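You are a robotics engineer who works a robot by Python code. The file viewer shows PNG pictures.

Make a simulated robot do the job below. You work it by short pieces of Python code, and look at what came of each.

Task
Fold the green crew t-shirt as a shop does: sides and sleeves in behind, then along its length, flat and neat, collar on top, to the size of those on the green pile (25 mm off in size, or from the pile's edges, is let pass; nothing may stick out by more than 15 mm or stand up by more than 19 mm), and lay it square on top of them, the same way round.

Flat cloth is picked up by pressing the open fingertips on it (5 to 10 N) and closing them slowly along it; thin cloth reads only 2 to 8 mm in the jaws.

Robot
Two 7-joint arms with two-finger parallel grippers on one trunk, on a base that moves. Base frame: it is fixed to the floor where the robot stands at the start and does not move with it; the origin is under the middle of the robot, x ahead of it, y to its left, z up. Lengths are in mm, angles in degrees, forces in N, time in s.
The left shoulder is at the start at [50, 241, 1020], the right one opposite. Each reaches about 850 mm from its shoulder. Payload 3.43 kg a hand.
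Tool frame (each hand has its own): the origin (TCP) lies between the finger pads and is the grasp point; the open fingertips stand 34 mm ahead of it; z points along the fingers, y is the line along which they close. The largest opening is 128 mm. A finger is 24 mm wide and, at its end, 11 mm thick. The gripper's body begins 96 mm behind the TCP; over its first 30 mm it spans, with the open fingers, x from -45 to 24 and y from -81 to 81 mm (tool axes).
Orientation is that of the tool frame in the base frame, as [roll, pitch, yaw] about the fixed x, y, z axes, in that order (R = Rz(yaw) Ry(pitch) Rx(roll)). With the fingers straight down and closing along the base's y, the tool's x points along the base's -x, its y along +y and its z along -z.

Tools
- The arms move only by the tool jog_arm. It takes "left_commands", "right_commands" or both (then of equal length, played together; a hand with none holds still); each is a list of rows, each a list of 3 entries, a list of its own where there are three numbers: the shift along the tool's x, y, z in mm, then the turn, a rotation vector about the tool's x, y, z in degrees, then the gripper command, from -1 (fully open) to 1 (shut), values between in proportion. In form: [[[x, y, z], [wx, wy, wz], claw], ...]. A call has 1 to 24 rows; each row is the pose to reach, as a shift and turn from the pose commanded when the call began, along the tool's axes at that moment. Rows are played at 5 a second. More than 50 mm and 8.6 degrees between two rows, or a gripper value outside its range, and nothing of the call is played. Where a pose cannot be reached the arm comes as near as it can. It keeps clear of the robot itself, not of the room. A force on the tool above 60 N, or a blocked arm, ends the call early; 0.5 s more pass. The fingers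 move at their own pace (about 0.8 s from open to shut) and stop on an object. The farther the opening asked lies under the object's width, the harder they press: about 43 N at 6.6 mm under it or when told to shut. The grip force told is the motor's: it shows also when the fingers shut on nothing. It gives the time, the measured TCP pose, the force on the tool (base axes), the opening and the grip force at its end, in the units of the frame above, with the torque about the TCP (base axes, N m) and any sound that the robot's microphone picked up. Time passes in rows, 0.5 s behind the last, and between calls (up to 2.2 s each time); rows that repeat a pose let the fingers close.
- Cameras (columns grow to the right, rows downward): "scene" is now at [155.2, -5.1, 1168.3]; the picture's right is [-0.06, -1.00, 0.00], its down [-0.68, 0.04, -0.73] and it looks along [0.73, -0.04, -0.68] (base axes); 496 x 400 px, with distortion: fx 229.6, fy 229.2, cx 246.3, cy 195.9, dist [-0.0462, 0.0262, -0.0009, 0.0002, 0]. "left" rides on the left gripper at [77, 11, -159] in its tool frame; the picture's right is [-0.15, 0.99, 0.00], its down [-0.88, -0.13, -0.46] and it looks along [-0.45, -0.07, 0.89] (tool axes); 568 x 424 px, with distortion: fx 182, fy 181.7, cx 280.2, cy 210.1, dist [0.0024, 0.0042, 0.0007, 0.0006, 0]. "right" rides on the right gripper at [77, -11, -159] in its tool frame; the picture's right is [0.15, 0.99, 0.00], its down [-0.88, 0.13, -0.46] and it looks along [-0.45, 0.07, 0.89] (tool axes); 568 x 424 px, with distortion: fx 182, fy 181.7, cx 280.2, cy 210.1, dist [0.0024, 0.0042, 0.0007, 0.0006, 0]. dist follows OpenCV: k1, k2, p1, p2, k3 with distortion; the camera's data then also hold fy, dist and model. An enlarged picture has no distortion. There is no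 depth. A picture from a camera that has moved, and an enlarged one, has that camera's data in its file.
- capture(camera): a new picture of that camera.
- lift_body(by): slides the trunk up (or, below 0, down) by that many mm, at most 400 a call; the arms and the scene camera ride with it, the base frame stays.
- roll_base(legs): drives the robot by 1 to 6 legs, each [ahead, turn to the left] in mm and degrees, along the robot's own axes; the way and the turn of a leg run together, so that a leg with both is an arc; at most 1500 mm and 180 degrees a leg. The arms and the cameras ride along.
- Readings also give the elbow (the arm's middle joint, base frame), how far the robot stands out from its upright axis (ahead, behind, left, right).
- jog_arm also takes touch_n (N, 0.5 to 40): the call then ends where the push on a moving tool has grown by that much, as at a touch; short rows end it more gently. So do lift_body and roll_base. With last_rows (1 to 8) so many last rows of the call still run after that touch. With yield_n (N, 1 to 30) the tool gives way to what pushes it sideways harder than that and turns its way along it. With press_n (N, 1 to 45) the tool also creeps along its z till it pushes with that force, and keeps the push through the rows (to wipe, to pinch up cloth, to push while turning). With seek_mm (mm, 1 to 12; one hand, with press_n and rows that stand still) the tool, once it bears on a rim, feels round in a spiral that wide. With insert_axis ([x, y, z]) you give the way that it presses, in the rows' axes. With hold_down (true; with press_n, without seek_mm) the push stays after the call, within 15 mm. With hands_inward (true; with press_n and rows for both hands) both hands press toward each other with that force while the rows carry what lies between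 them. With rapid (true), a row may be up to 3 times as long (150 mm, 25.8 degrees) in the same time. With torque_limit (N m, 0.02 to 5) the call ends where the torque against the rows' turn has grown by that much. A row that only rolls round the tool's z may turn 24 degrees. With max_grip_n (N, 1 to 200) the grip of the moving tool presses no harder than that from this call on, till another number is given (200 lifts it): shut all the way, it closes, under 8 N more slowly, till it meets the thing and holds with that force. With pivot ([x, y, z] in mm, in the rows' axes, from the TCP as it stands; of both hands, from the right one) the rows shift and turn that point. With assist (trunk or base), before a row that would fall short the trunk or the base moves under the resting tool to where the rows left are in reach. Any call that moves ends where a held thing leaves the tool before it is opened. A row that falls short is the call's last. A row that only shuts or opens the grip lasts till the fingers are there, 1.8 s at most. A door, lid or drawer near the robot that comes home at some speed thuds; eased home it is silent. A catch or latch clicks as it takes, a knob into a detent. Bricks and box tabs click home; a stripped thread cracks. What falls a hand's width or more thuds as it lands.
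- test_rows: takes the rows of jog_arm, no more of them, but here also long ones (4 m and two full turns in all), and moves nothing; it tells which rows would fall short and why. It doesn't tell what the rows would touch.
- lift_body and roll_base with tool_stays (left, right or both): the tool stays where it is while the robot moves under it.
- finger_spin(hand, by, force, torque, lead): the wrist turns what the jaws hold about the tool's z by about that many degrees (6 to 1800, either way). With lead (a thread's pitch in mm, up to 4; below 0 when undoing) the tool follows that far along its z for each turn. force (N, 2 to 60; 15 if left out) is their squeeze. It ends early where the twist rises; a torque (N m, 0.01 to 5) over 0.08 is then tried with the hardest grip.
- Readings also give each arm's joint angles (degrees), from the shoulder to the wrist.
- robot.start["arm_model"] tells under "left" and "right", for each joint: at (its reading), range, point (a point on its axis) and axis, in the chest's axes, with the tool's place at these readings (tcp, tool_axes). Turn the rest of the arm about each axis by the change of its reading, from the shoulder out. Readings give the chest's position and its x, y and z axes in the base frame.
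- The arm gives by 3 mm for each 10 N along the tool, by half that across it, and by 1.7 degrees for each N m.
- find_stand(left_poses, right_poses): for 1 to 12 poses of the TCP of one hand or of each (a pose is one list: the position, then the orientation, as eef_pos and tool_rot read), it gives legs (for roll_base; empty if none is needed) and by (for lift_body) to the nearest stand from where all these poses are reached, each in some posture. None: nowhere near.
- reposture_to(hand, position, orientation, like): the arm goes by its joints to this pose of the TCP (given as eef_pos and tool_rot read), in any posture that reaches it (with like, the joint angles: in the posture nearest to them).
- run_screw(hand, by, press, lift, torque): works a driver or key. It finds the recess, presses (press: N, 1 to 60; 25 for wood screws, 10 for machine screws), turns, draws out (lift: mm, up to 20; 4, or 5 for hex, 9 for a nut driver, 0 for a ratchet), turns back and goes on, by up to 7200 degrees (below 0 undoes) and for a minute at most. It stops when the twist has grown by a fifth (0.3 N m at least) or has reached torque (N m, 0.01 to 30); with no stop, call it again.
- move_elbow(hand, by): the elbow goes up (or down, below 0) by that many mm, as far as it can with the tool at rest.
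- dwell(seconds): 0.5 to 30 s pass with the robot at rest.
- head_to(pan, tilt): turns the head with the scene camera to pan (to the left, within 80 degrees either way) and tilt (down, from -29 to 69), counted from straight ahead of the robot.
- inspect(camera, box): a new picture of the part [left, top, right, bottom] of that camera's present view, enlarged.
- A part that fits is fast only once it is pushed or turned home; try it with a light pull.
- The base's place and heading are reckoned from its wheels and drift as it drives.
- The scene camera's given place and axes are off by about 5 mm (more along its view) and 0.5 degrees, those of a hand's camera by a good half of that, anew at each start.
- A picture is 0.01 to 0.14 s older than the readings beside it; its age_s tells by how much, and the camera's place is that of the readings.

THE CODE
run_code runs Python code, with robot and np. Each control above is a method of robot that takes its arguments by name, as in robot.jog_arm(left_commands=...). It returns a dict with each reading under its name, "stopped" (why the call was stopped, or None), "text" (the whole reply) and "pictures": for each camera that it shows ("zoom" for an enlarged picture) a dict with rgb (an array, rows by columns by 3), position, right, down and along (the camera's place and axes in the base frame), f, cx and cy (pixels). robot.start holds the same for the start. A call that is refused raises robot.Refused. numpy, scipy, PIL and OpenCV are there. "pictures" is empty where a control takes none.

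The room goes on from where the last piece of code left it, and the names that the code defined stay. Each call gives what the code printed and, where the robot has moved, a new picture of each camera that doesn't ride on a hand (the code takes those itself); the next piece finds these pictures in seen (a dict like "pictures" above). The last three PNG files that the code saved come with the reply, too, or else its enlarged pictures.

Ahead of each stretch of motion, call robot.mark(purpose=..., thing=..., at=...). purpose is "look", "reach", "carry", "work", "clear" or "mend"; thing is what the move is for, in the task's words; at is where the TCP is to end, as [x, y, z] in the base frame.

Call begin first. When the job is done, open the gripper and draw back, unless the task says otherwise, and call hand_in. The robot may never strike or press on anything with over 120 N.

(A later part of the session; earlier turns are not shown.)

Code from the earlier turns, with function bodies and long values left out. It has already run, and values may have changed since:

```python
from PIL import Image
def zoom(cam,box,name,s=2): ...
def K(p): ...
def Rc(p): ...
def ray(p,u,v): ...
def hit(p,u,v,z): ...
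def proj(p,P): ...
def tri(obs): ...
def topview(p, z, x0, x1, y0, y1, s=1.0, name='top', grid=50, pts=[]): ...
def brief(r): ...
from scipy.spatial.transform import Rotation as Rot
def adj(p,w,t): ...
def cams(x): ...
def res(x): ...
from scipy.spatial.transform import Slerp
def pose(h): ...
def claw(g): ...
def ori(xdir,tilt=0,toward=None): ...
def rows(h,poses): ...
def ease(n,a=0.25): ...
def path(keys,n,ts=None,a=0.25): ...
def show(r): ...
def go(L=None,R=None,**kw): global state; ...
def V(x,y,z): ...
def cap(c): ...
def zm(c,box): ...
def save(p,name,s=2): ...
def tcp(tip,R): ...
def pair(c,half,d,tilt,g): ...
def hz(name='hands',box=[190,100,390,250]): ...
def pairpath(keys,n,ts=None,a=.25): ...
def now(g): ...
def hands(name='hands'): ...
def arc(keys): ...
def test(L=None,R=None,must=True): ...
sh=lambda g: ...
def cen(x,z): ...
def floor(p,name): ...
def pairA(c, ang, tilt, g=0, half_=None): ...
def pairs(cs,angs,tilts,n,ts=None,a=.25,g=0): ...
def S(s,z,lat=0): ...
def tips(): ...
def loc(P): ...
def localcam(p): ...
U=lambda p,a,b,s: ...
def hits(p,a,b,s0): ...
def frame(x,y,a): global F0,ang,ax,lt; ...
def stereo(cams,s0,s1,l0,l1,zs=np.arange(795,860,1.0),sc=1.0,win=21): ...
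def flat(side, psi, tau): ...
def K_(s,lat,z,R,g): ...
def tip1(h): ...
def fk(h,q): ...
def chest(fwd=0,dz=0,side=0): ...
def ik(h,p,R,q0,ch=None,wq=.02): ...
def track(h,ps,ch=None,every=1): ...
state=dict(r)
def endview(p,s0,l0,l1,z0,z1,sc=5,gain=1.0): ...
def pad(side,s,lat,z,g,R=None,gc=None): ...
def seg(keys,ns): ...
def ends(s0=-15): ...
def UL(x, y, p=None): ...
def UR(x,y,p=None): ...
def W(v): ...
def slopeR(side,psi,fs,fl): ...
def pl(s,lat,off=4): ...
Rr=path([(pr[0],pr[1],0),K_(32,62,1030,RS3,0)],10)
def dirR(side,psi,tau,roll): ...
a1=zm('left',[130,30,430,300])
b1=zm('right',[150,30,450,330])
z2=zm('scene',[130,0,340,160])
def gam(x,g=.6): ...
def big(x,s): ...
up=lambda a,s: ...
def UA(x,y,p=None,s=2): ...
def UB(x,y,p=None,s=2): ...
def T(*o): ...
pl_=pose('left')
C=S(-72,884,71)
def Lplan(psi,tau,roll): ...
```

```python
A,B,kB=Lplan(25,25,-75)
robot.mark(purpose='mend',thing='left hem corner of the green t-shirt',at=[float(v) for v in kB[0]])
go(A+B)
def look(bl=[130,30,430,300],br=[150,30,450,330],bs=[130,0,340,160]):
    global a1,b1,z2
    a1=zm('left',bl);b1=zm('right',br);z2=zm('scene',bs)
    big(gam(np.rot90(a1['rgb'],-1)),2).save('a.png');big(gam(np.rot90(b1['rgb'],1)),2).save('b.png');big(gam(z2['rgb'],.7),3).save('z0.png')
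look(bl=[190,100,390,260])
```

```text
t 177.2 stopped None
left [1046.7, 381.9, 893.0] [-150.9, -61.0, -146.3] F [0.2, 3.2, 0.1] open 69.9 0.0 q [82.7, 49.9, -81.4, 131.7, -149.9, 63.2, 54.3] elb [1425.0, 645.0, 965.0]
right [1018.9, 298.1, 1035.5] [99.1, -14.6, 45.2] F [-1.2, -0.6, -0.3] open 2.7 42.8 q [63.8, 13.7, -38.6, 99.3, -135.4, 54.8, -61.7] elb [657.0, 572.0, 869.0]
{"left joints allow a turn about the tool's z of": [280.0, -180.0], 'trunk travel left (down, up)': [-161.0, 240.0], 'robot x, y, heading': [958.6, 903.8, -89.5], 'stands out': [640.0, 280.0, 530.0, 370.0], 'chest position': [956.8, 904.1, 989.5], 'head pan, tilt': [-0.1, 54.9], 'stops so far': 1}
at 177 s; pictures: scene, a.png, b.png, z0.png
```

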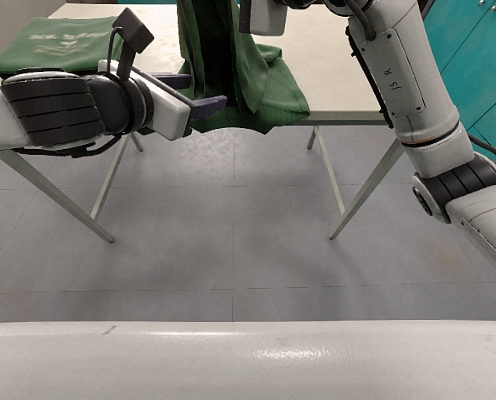

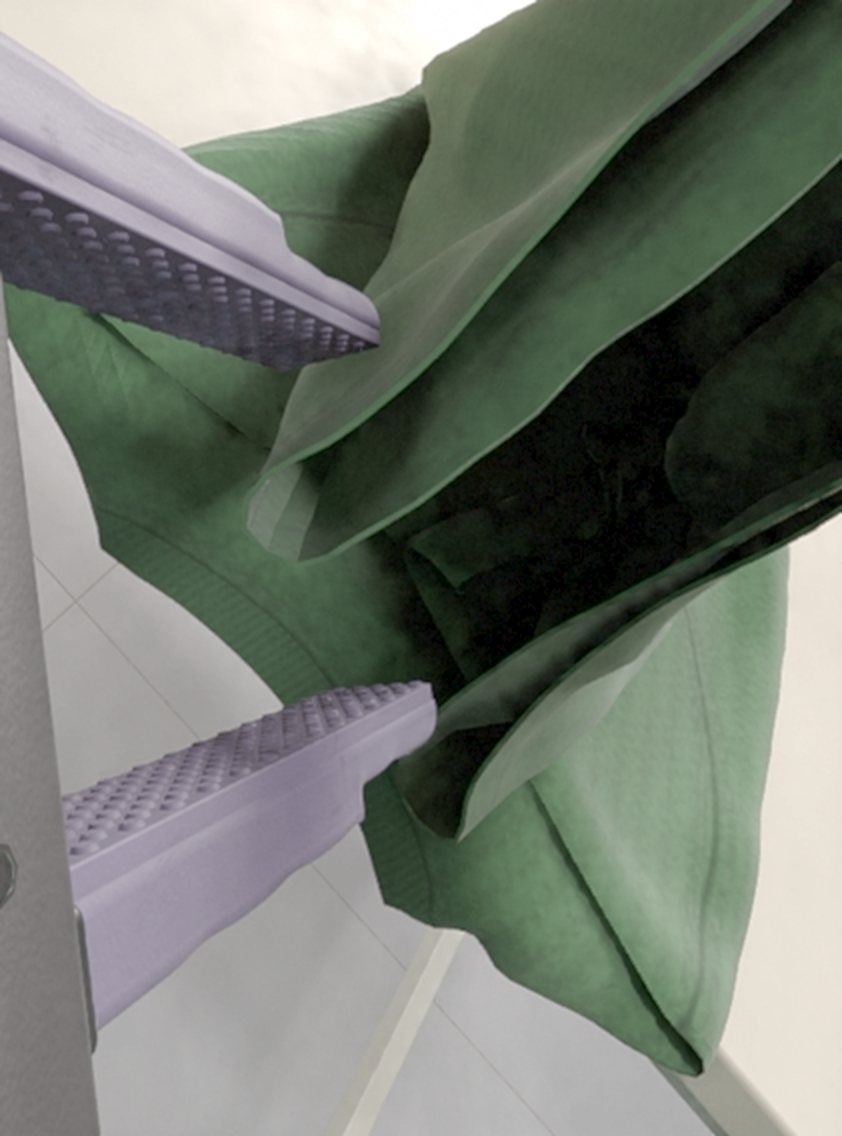

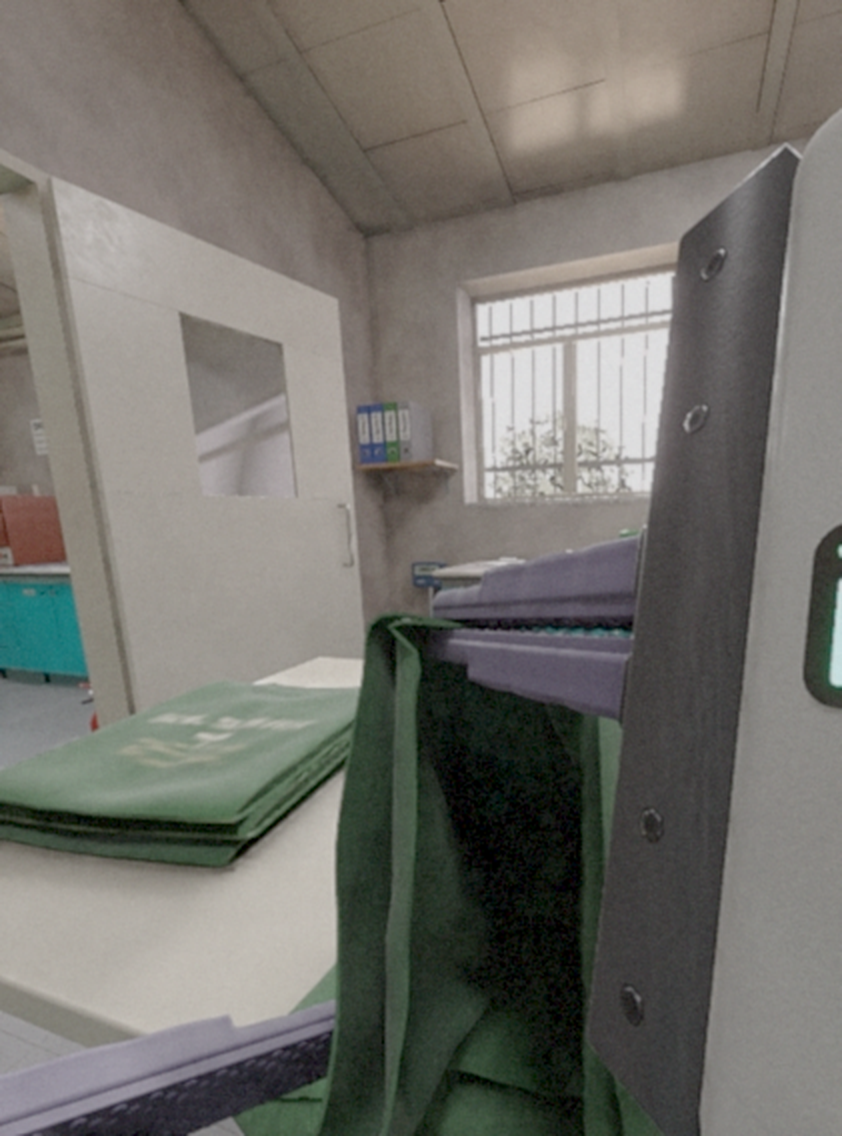

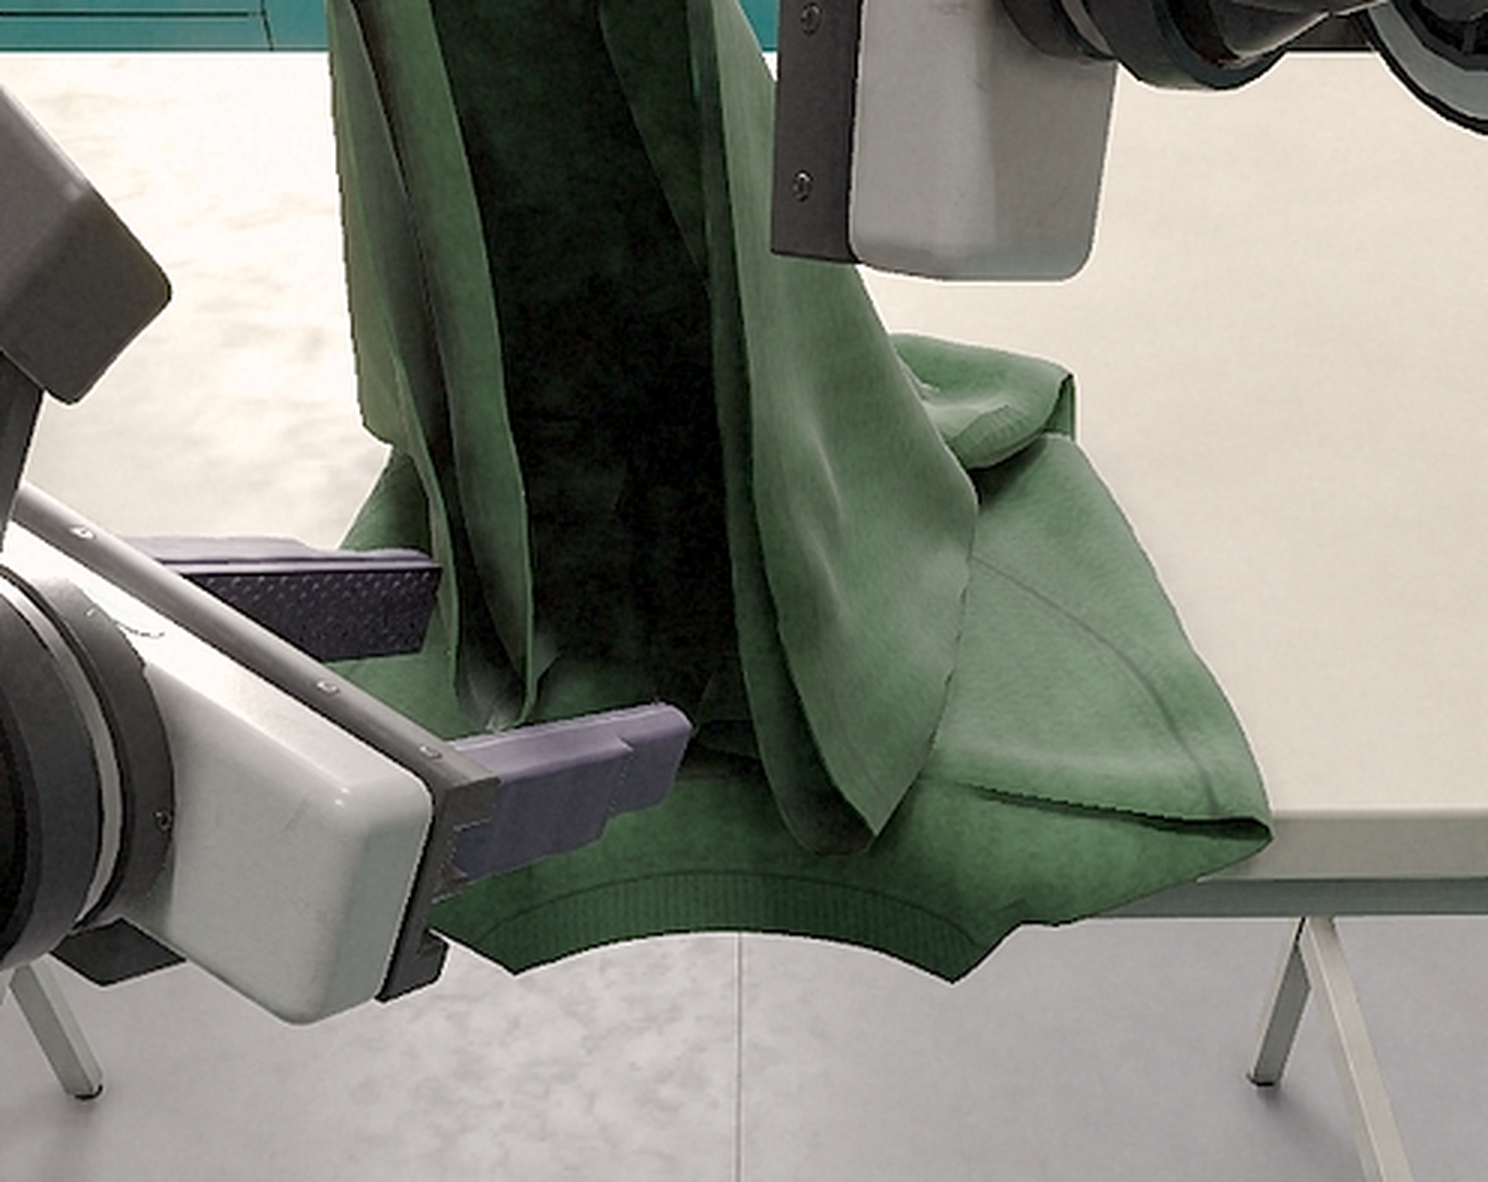

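```python
pl_=pose('left');pr=pose('right')
k0=(pl_[0],pl_[1],70);k1=(pl_[0]+W([7,7,-2]),pl_[1],0)
go(path([k0,k1],5)+[k1])
print(tip1('left'),tip1('right'))
pl_=pose('left');pr=pose('right')
RL2=dirR(1,30,22,-15);RR2=slopeR(-1,38,-.10,.15)
L=path([(pl_[0],pl_[1],0),K_(-5,140,925,Slerp([0,1],Rot.concatenate([pl_[1],RL2]))(.5),0),K_(45,190,1000,RL2,0)],13)
Rr=path([(pr[0],pr[1],0),K_(45,30,1015,Slerp([0,1],Rot.concatenate([pr[1],RR2]))(.5),0),K_(50,30,985,RR2,0)],13)
print([round(np.linalg.norm(a[0]+a[1].apply([0,0,34])-b[0]-b[1].apply([0,0,34]))) for a,b in zip(L,Rr)])
test(L,Rr)
if state['left_opening']>1.5: go(L,Rr)
look(bl=[170,30,390,300],br=[190,30,410,300])
```

```text
t 179.0 stopped None
left [1054.1, 374.7, 891.4] [-150.8, -61.0, -146.4] F [0.0, 3.1, 1.1] open 3.2 4.4 q [82.3, 51.2, -81.2, 130.6, -149.4, 61.1, 53.0] elb [1429.0, 650.0, 965.0]
right [1018.9, 298.1, 1035.5] [99.2, -14.6, 45.2] F [-1.2, -0.6, -0.3] open 2.7 42.8 q [63.8, 13.7, -38.6, 99.3, -135.4, 54.8, -61.7] elb [657.0, 572.0, 869.0]
{"left joints allow a turn about the tool's z of": [280.0, -180.0], 'trunk travel left (down, up)': [-161.0, 240.0], 'robot x, y, heading': [958.6, 903.8, -89.5], 'stands out': [640.0, 280.0, 530.0, 370.0], 'chest position': [956.8, 904.1, 989.5], 'head pan, tilt': [-0.1, 54.9], 'stops so far': 1}
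[-38.6  62.6 877. ] [  32.5   62.9 1030.2]
[167, 163, 159, 155, 153, 152, 150, 148, 148, 151, 155, 159, 161]
every row is in reach
t 182.2 stopped None
left [1186.6, 293.8, 1012.0] [-112.7, -14.1, 157.5] F [0.7, 2.8, -0.2] open 3.2 4.5 q [107.8, 65.1, -91.3, 106.6, -100.3, 36.5, -51.7] elb [1472.0, 717.0, 1034.0]
right [989.3, 283.8, 984.1] [89.2, -10.5, 39.7] F [-1.1, -1.4, -0.3] open 2.7 42.6 q [48.3, 14.7, -37.2, 104.4, -154.8, 41.4, -61.0] elb [651.0, 615.0, 800.0]
{"left joints allow a turn about the tool's z of": [120.0, -220.0], "right joints allow a turn about the tool's z of": [90.0, -140.0], 'trunk travel left (down, up)': [-161.0, 240.0], 'robot x, y, heading': [958.6, 903.8, -89.5], 'stands out': [660.0, 280.0, 580.0, 370.0], 'chest position': [956.8, 904.1, 989.3], 'head pan, tilt': [-0.1, 54.9], 'stops so far': 1}
at 182 s; pictures: scene, a.png, b.png, z0.png
```

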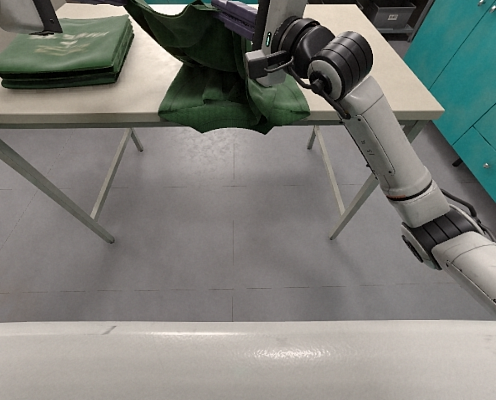

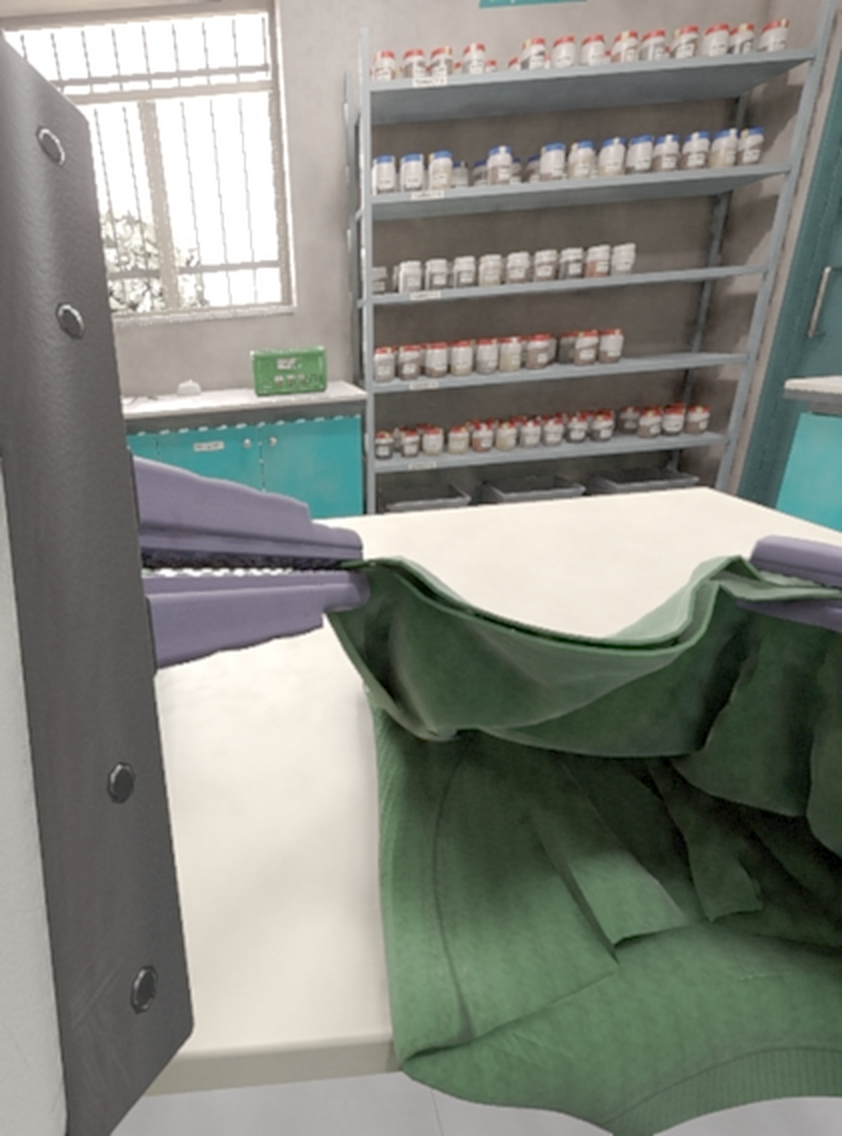

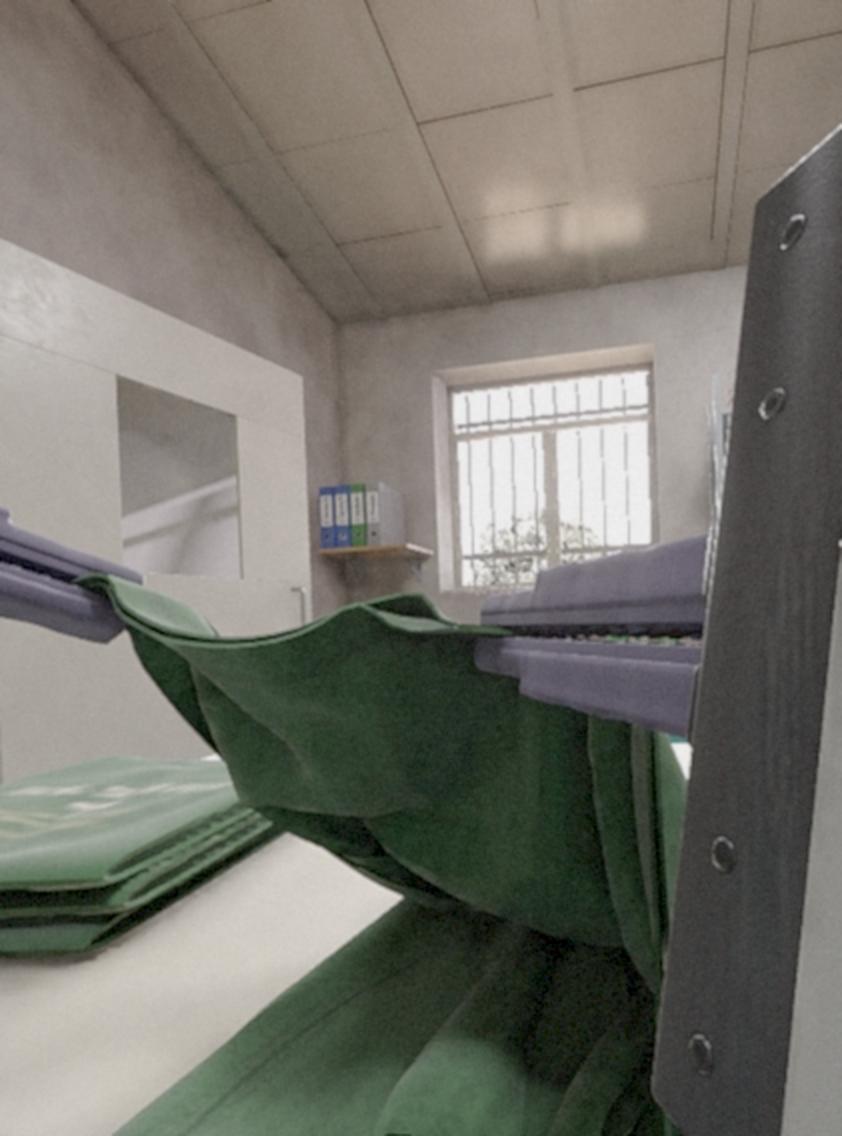

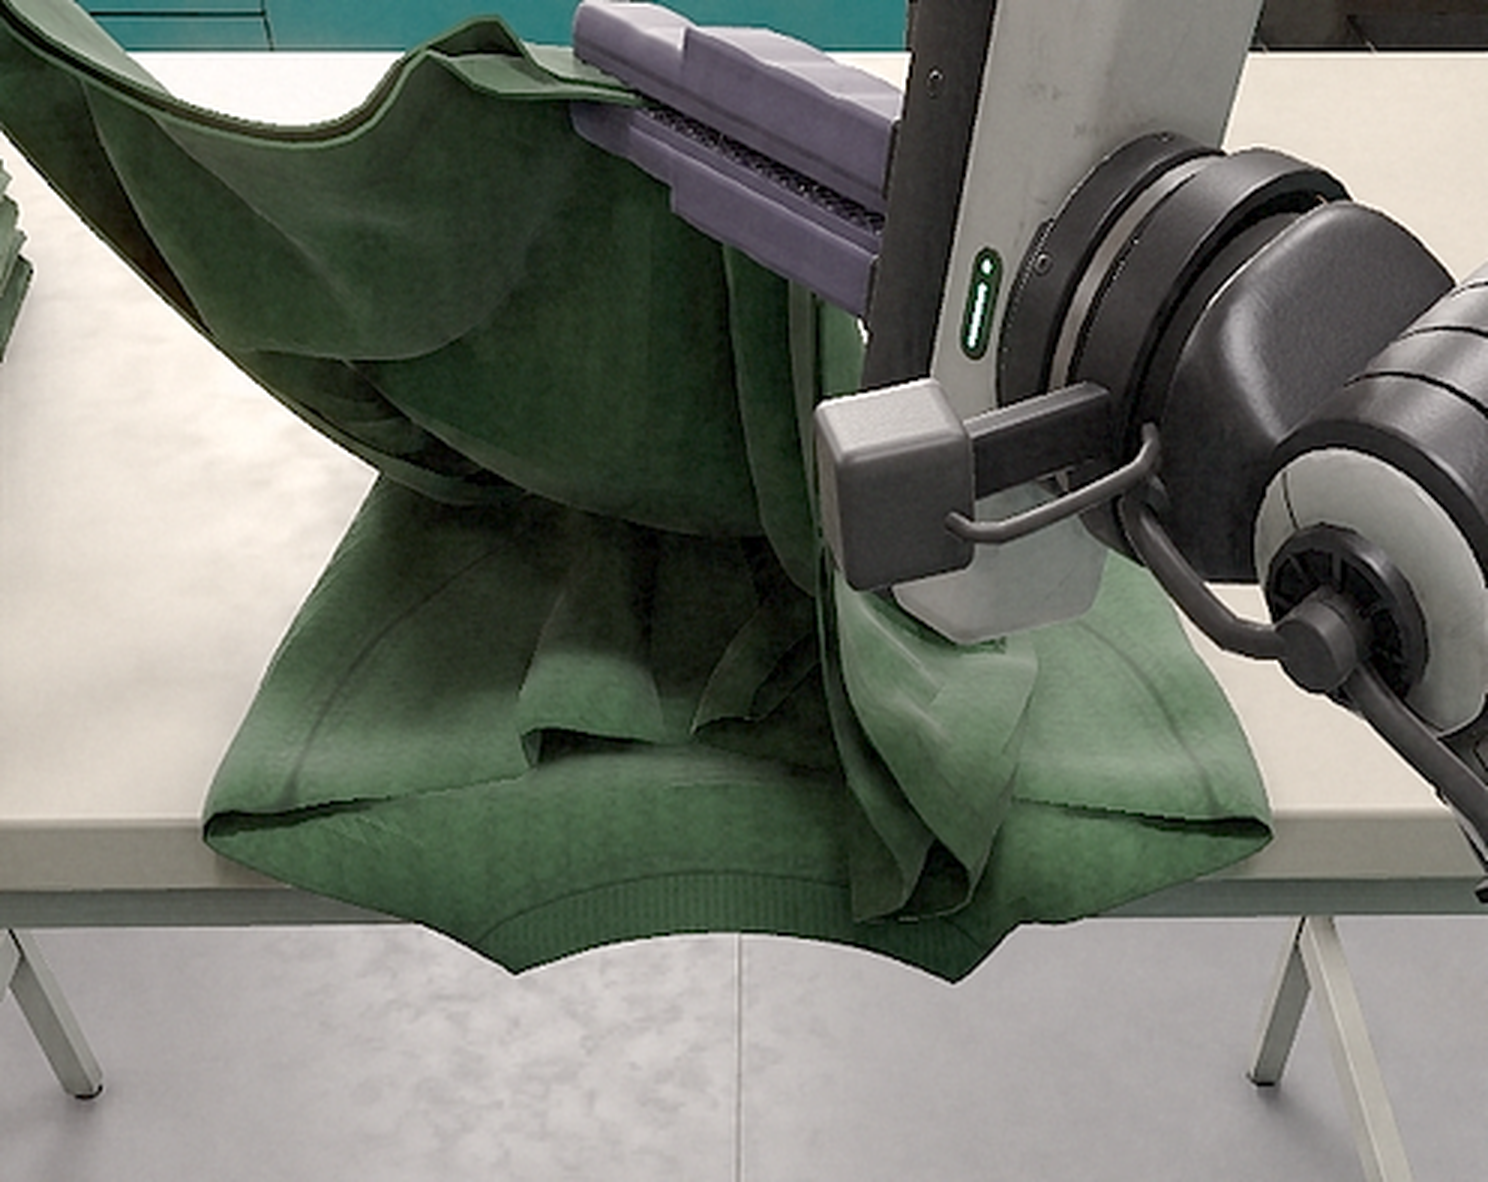

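```python
pl_=pose('left');pr=pose('right')
def SL(a,b,t): return Slerp([0,1],Rot.concatenate([a,b]))(t)
RL3=dirR(1,36,22,-10)
for psi,tau in[(15,-25),(22,-22),(28,-20),(20,-12)]:
    RH=flat(-1,psi,tau)
    L=seg([(pl_[0],pl_[1],0),K_(20,190,990,RL3,0),K_(0,205,985,RL3,0)],[6,8])
    Rr=path([(pr[0],pr[1],0),K_(58,0,975,RH,0)],6)+path([K_(58,0,975,RH,15),K_(68,-110,945,RH,15)],8,a=.2)
    print(psi,tau,end=' ');test(L+[L[-1]]*3,Rr+path([Rr[-1],K_(60,-200,890,RH,15)],3),must=False)
```

```text
15 -25 right hand would fall short: row 3, 4, 5, 6, 7, 8, 9, 10, 11 (row 3: the arm would meet the robot's body; short by 4.0 mm and 5.0 degrees; another posture of the arm reaches the last pose; with assist the robot looks for a place from which the rows are in reach)
22 -22 right hand would fall short: row 5, 6, 7 (row 5: the arm would meet the robot's body; short by 4.0 mm and 4.0 degrees; another posture of the arm reaches the last pose; with assist the robot looks for a place from which the rows are in reach)
28 -20 every row is in reach
20 -12 right hand would fall short: row 4, 5, 6, 7, 8, 9, 10 (row 4: the arm would meet the robot's body; short by 8.0 mm and 7.0 degrees; another posture of the arm reaches the last pose; with assist the robot looks for a place from which the rows are in reach)
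at 183 s; pictures: scene
```

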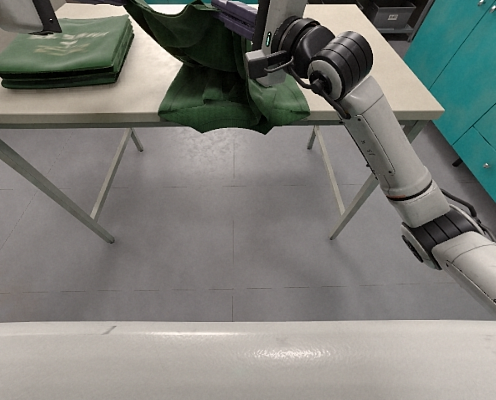

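```python
RH1=flat(-1,29,-20);RH2=flat(-1,21,-22)
L=path([(pl_[0],pl_[1],0),K_(20,190,990,RL3,0),K_(0,205,985,RL3,0)],14,ts=[0,.43,1],a=.15)
Rr=path([(pr[0],pr[1],0),K_(58,5,975,RH1,0)],6)+path([K_(58,5,975,RH1,15),K_(72,-110,948,RH2,15)],8,a=.2)
test(L,Rr)
robot.mark(purpose='mend',thing='right hem corner of the green t-shirt',at=[float(v) for v in Rr[-1][0]])
go(L,Rr)
look(bl=[170,0,390,270],br=[190,30,410,300],bs=[130,0,340,160])
```

```text
every row is in reach
t 186.0 stopped None
left [1202.7, 336.6, 998.0] [-112.4, -9.3, 149.0] F [-1.1, 1.4, 0.0] open 3.2 4.6 q [105.7, 74.1, -89.7, 111.5, -85.3, 34.9, -74.5] elb [1492.0, 758.0, 1017.0]
right [859.9, 260.5, 935.5] [67.9, 0.1, 22.1] F [-1.9, -0.2, -0.1] open 14.6 0.1 q [21.7, 3.5, -13.5, 101.0, -141.3, 10.3, -117.0] elb [703.0, 720.0, 708.0]
{"left joints allow a turn about the tool's z of": [90.0, -240.0], "right joints allow a turn about the tool's z of": [70.0, -80.0], 'trunk travel left (down, up)': [-161.0, 240.0], 'robot x, y, heading': [958.6, 903.8, -89.5], 'stands out': [680.0, 280.0, 600.0, 310.0], 'chest position': [956.8, 904.1, 989.1], 'head pan, tilt': [-0.1, 54.9], 'stops so far': 1}
at 186 s; pictures: scene, a.png, b.png, z0.png
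```

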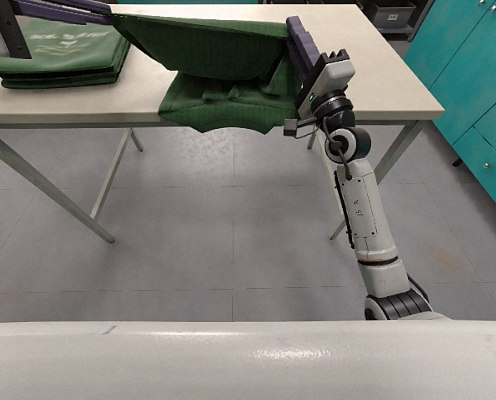

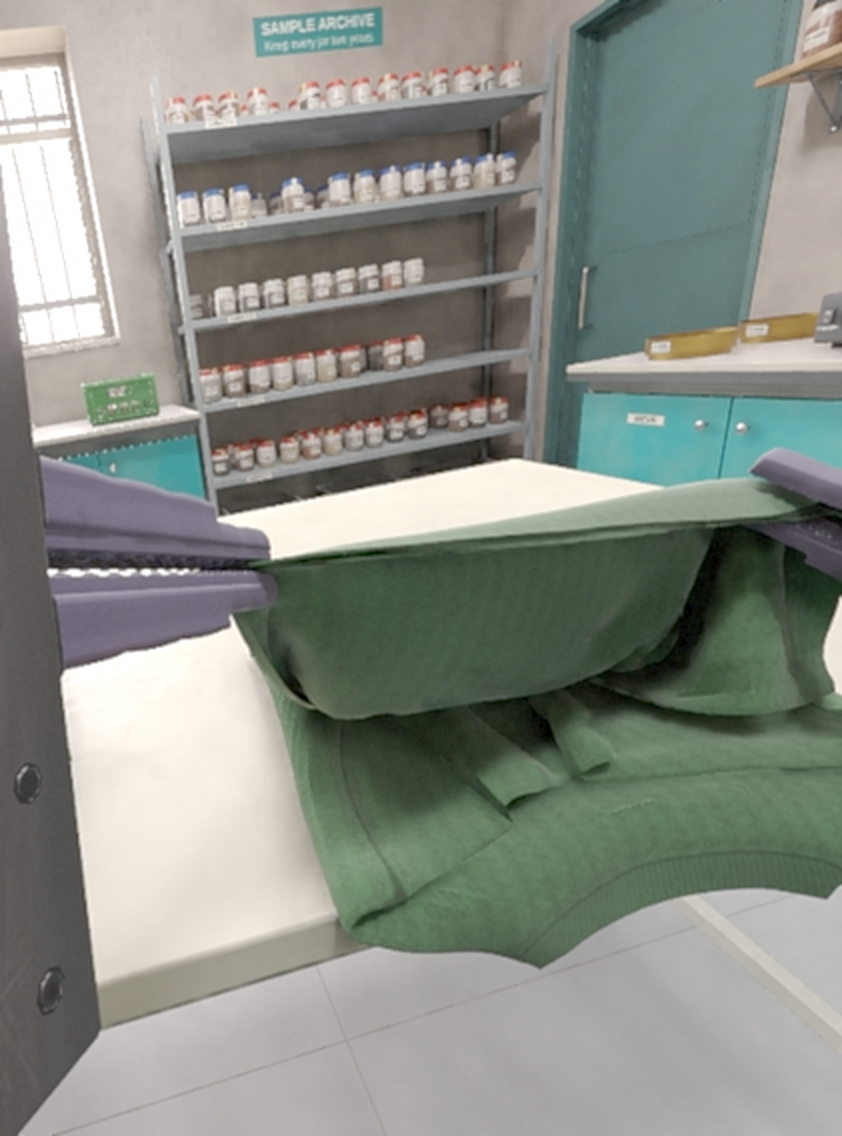

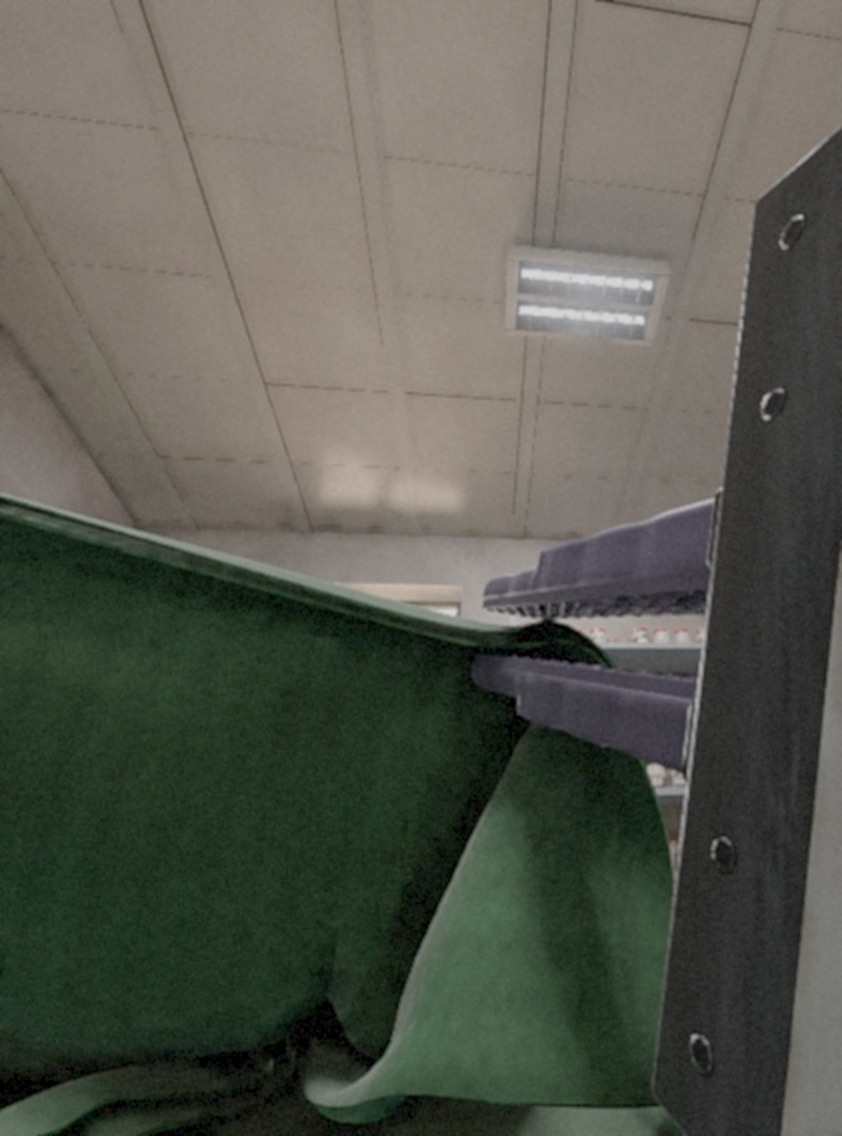

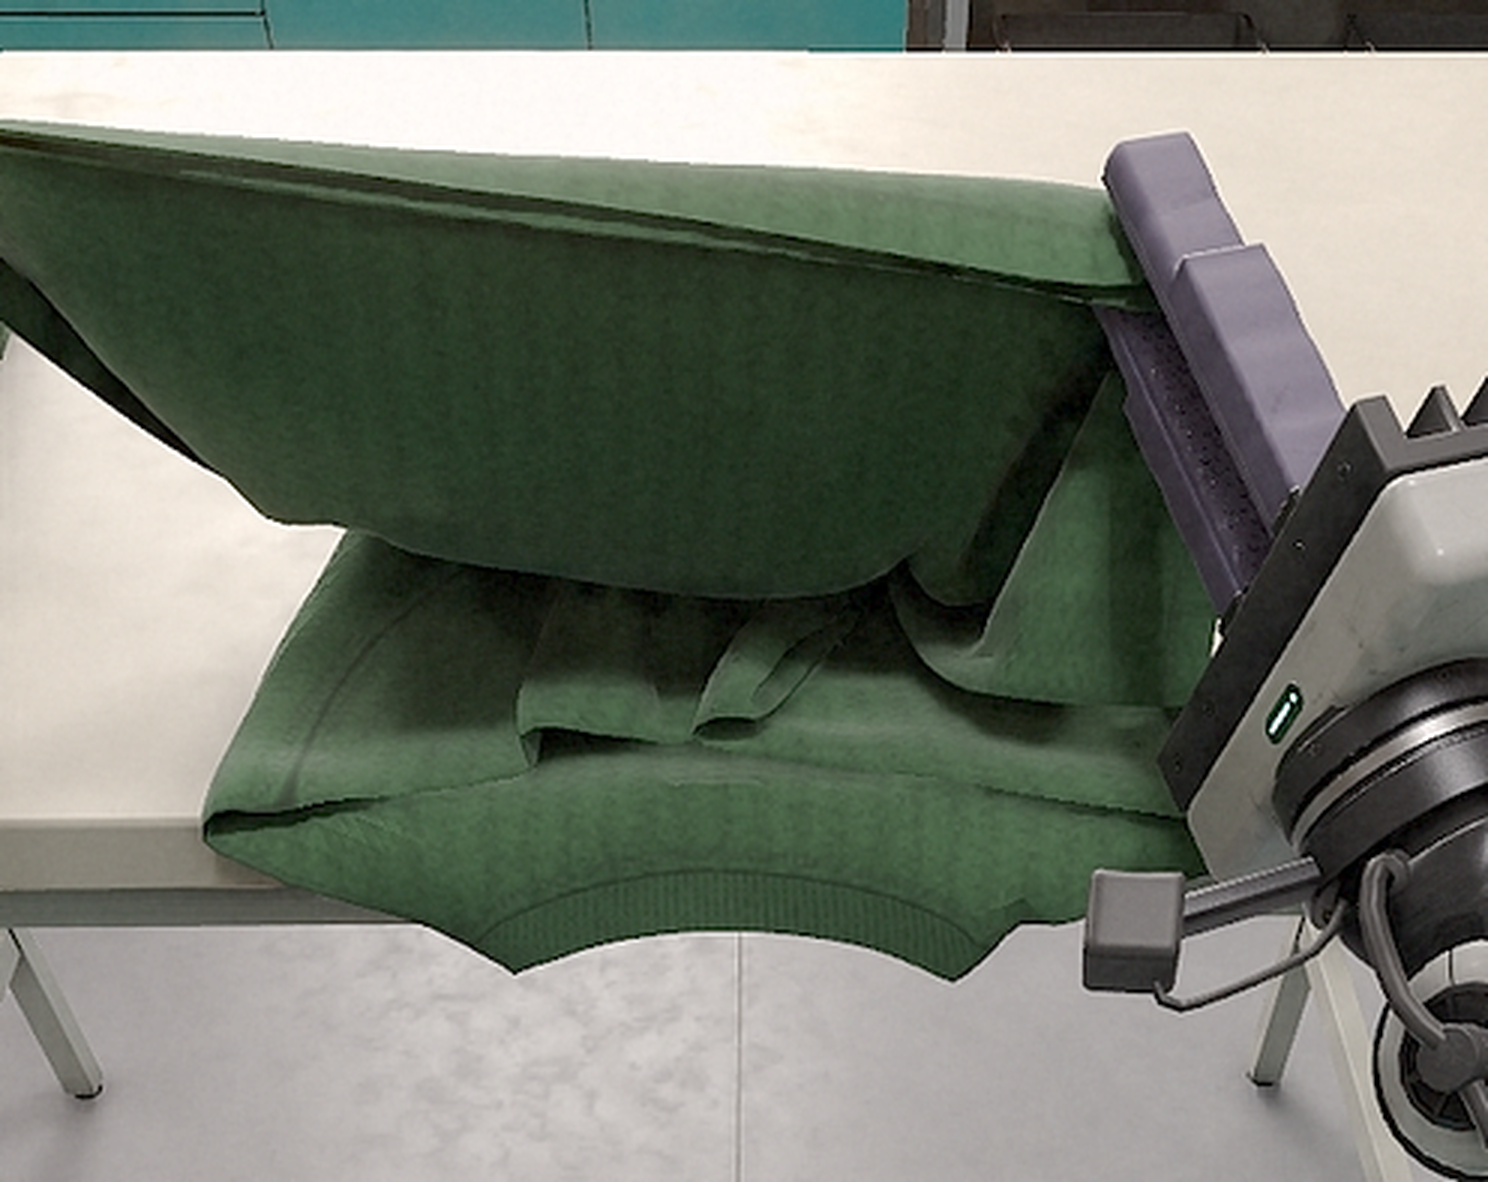

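```python
pr=pose('right')
RH3=flat(-1,18,-20)
Rr=path([(pr[0],pr[1],14.6),K_(85,-213,955,RH3,14.6)],7,a=.2)
test(R=Rr);go(R=Rr)
look(bl=[170,0,390,270],br=[190,90,410,300],bs=[250,0,400,120])
```

```text
every row is in reach
t 188.3 stopped None
left [1202.8, 336.6, 998.0] [-112.4, -9.3, 149.0] F [-1.6, 1.9, -0.2] open 3.2 4.7 q [105.7, 74.1, -89.7, 111.4, -85.3, 34.9, -74.5] elb [1492.0, 758.0, 1017.0]
right [758.5, 246.5, 943.4] [69.8, 0.0, 19.7] F [-0.6, -2.3, 0.8] open 14.6 0.0 q [23.4, 18.3, -9.4, 101.2, -131.7, 11.2, -112.3] elb [623.0, 716.0, 726.0]
{"right joints allow a turn about the tool's z of": [140.0, -90.0], 'trunk travel left (down, up)': [-161.0, 240.0], 'robot x, y, heading': [958.6, 903.8, -89.5], 'stands out': [700.0, 280.0, 600.0, 400.0], 'chest position': [956.9, 904.1, 989.1], 'head pan, tilt': [-0.1, 54.9], 'stops so far': 1}
at 188 s; pictures: scene, a.png, b.png, z0.png
```

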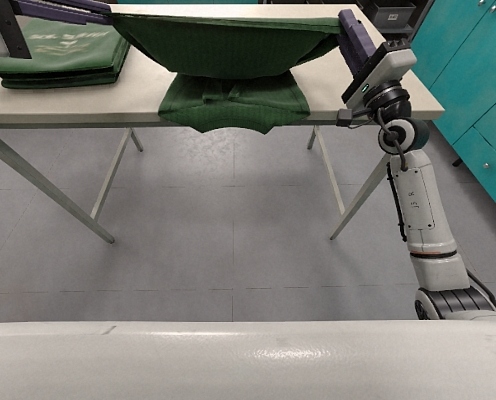

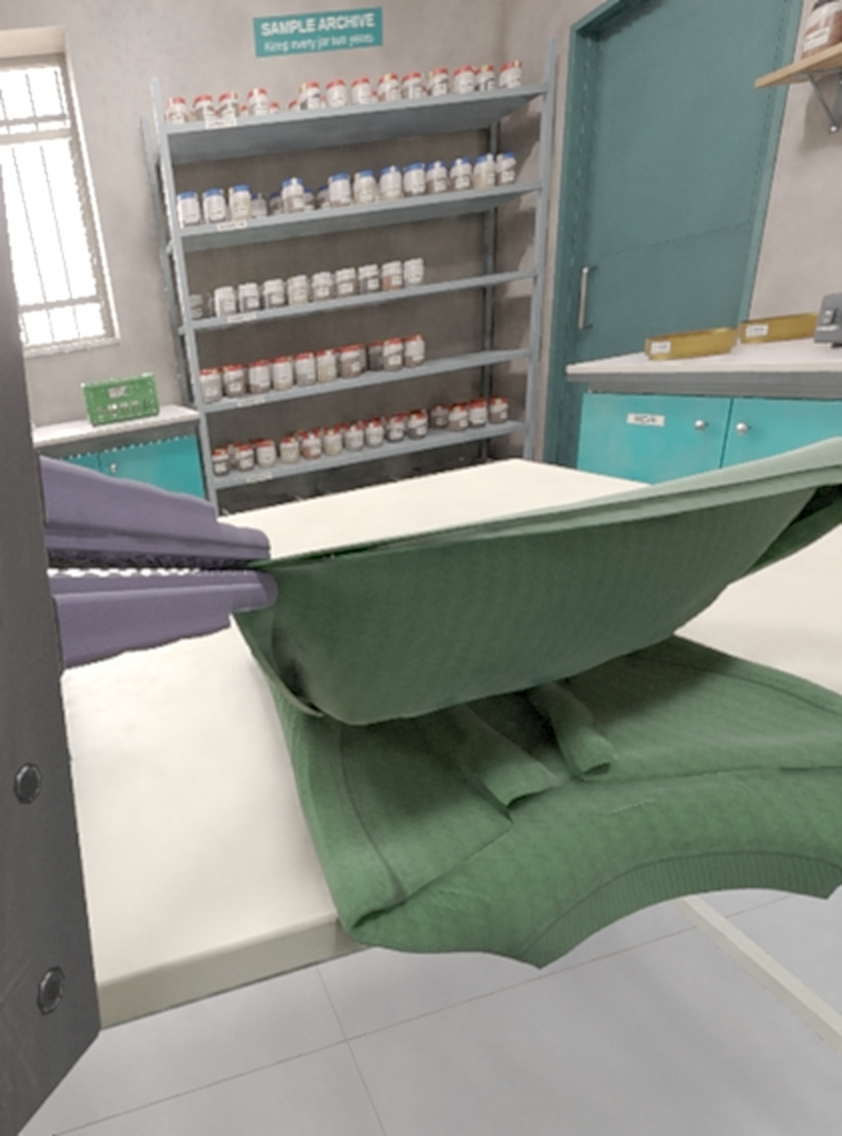

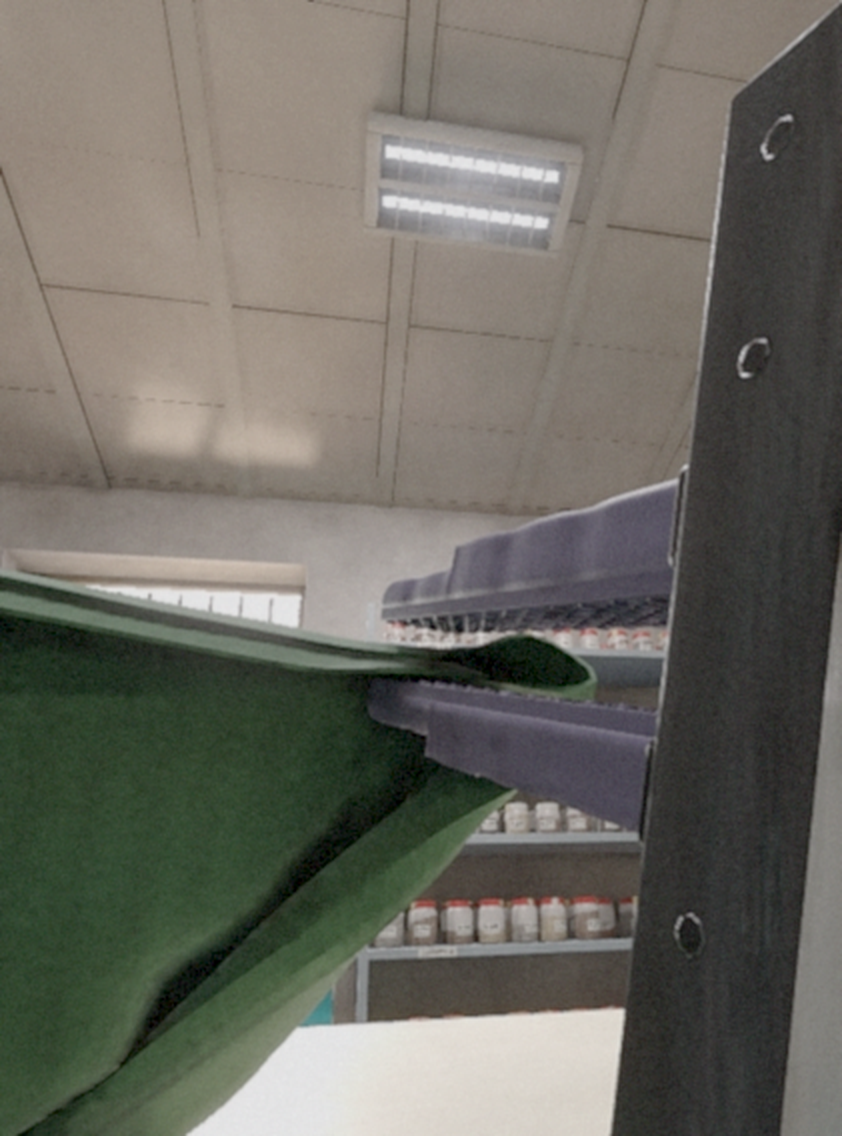

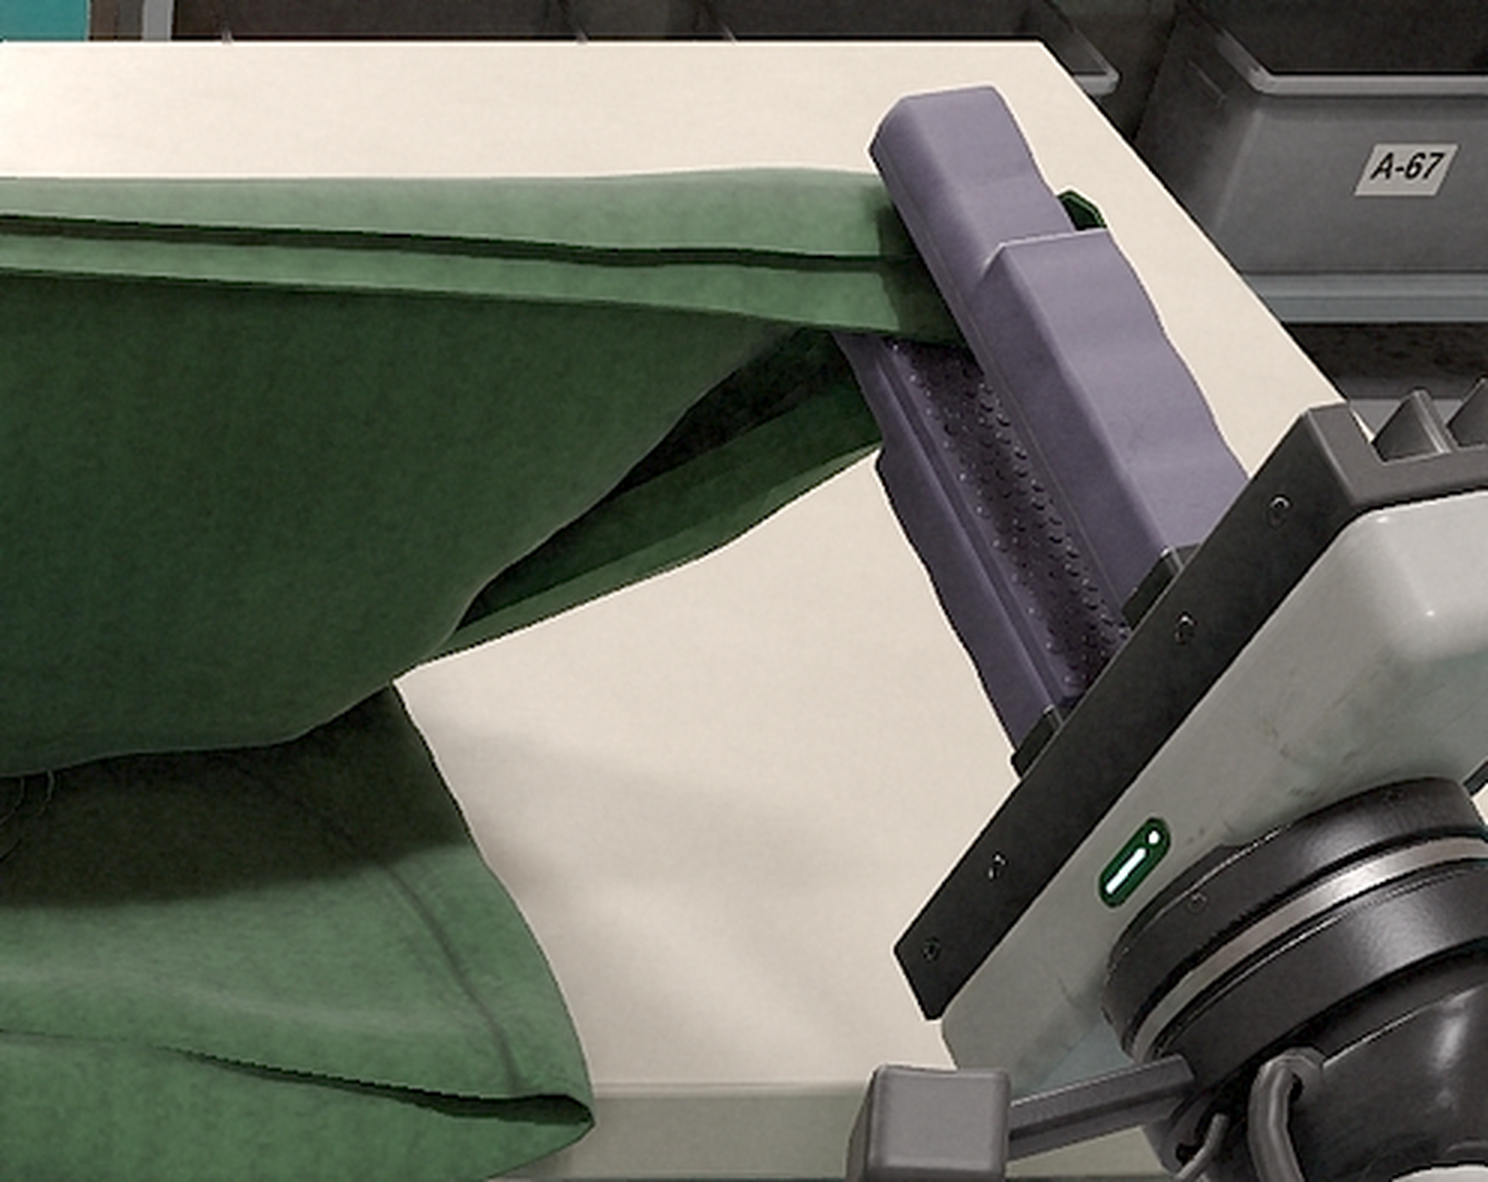

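```python
pr=pose('right');k=(pr[0]+W([3,3,-4]),pr[1],0)
go(R=[k,k,k])
print(tip1('left'),tip1('right'))
print(robot.start['arm_model']['left'])
```

```text
t 189.6 stopped None
left [1202.7, 336.6, 998.1] [-112.4, -9.3, 149.0] F [-1.5, 1.8, 0.0] open 3.2 4.9 q [105.7, 74.1, -89.7, 111.5, -85.3, 34.9, -74.5] elb [1492.0, 758.0, 1017.0]
right [762.0, 243.7, 939.1] [69.8, 0.0, 19.7] F [-1.8, -2.2, -1.0] open 2.6 43.8 q [23.6, 18.2, -10.3, 100.2, -131.6, 10.1, -112.6] elb [624.0, 715.0, 726.0]
{"right joints allow a turn about the tool's z of": [150.0, -90.0], 'trunk travel left (down, up)': [-161.0, 240.0], 'robot x, y, heading': [958.6, 903.8, -89.5], 'stands out': [700.0, 280.0, 600.0, 400.0], 'chest position': [956.8, 904.1, 989.1], 'head pan, tilt': [-0.1, 54.9], 'stops so far': 1, 'left_mean force': [-1.5, 1.84, -0.1], 'right_mean force': [-1.85, -2.28, -0.8]}
[  0.6 204.8 985.3] [  87.6 -209.4  950.8]
{'at': [133.08, 19.1, -114.21, 69.21, -49.83, 97.95, -135.82], 'range': [[-66.0, 170.0], [-23.0, 147.0], [-147.0, 147.0], [2.0, 144.0], [-164.0, 164.0], [-115.0, 115.0], [-172.0, 172.0]], 'point': [[50.0, 176.8, 0.0], [50.0, 241.2, 0.0], [114.2, 271.6, 60.0], [273.9, 325.4, 198.1], [351.5, 271.4, 224.3], [496.5, 130.7, 252.7], [496.5, 130.6, 197.7]], 'axis': [[0.0, -1.0, 0.0], [-0.683, 0.0, 0.7305], [-0.6902, -0.3272, -0.6454], [0.5248, 0.3875, -0.7579], [-0.7106, 0.6896, -0.1395], [0.6966, 0.7175, -0.0018], [0.0004, 0.0022, 1.0]], 'slides': [False, False, False, False, False, False, False], 'tcp': [496.4, 130.2, 16.7], 'tool_axes': [[-1.0, -0.0005, 0.0004], [-0.0005, 1.0, -0.0022], [-0.0004, -0.0022, -1.0]]}
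at 190 s; pictures: scene
```

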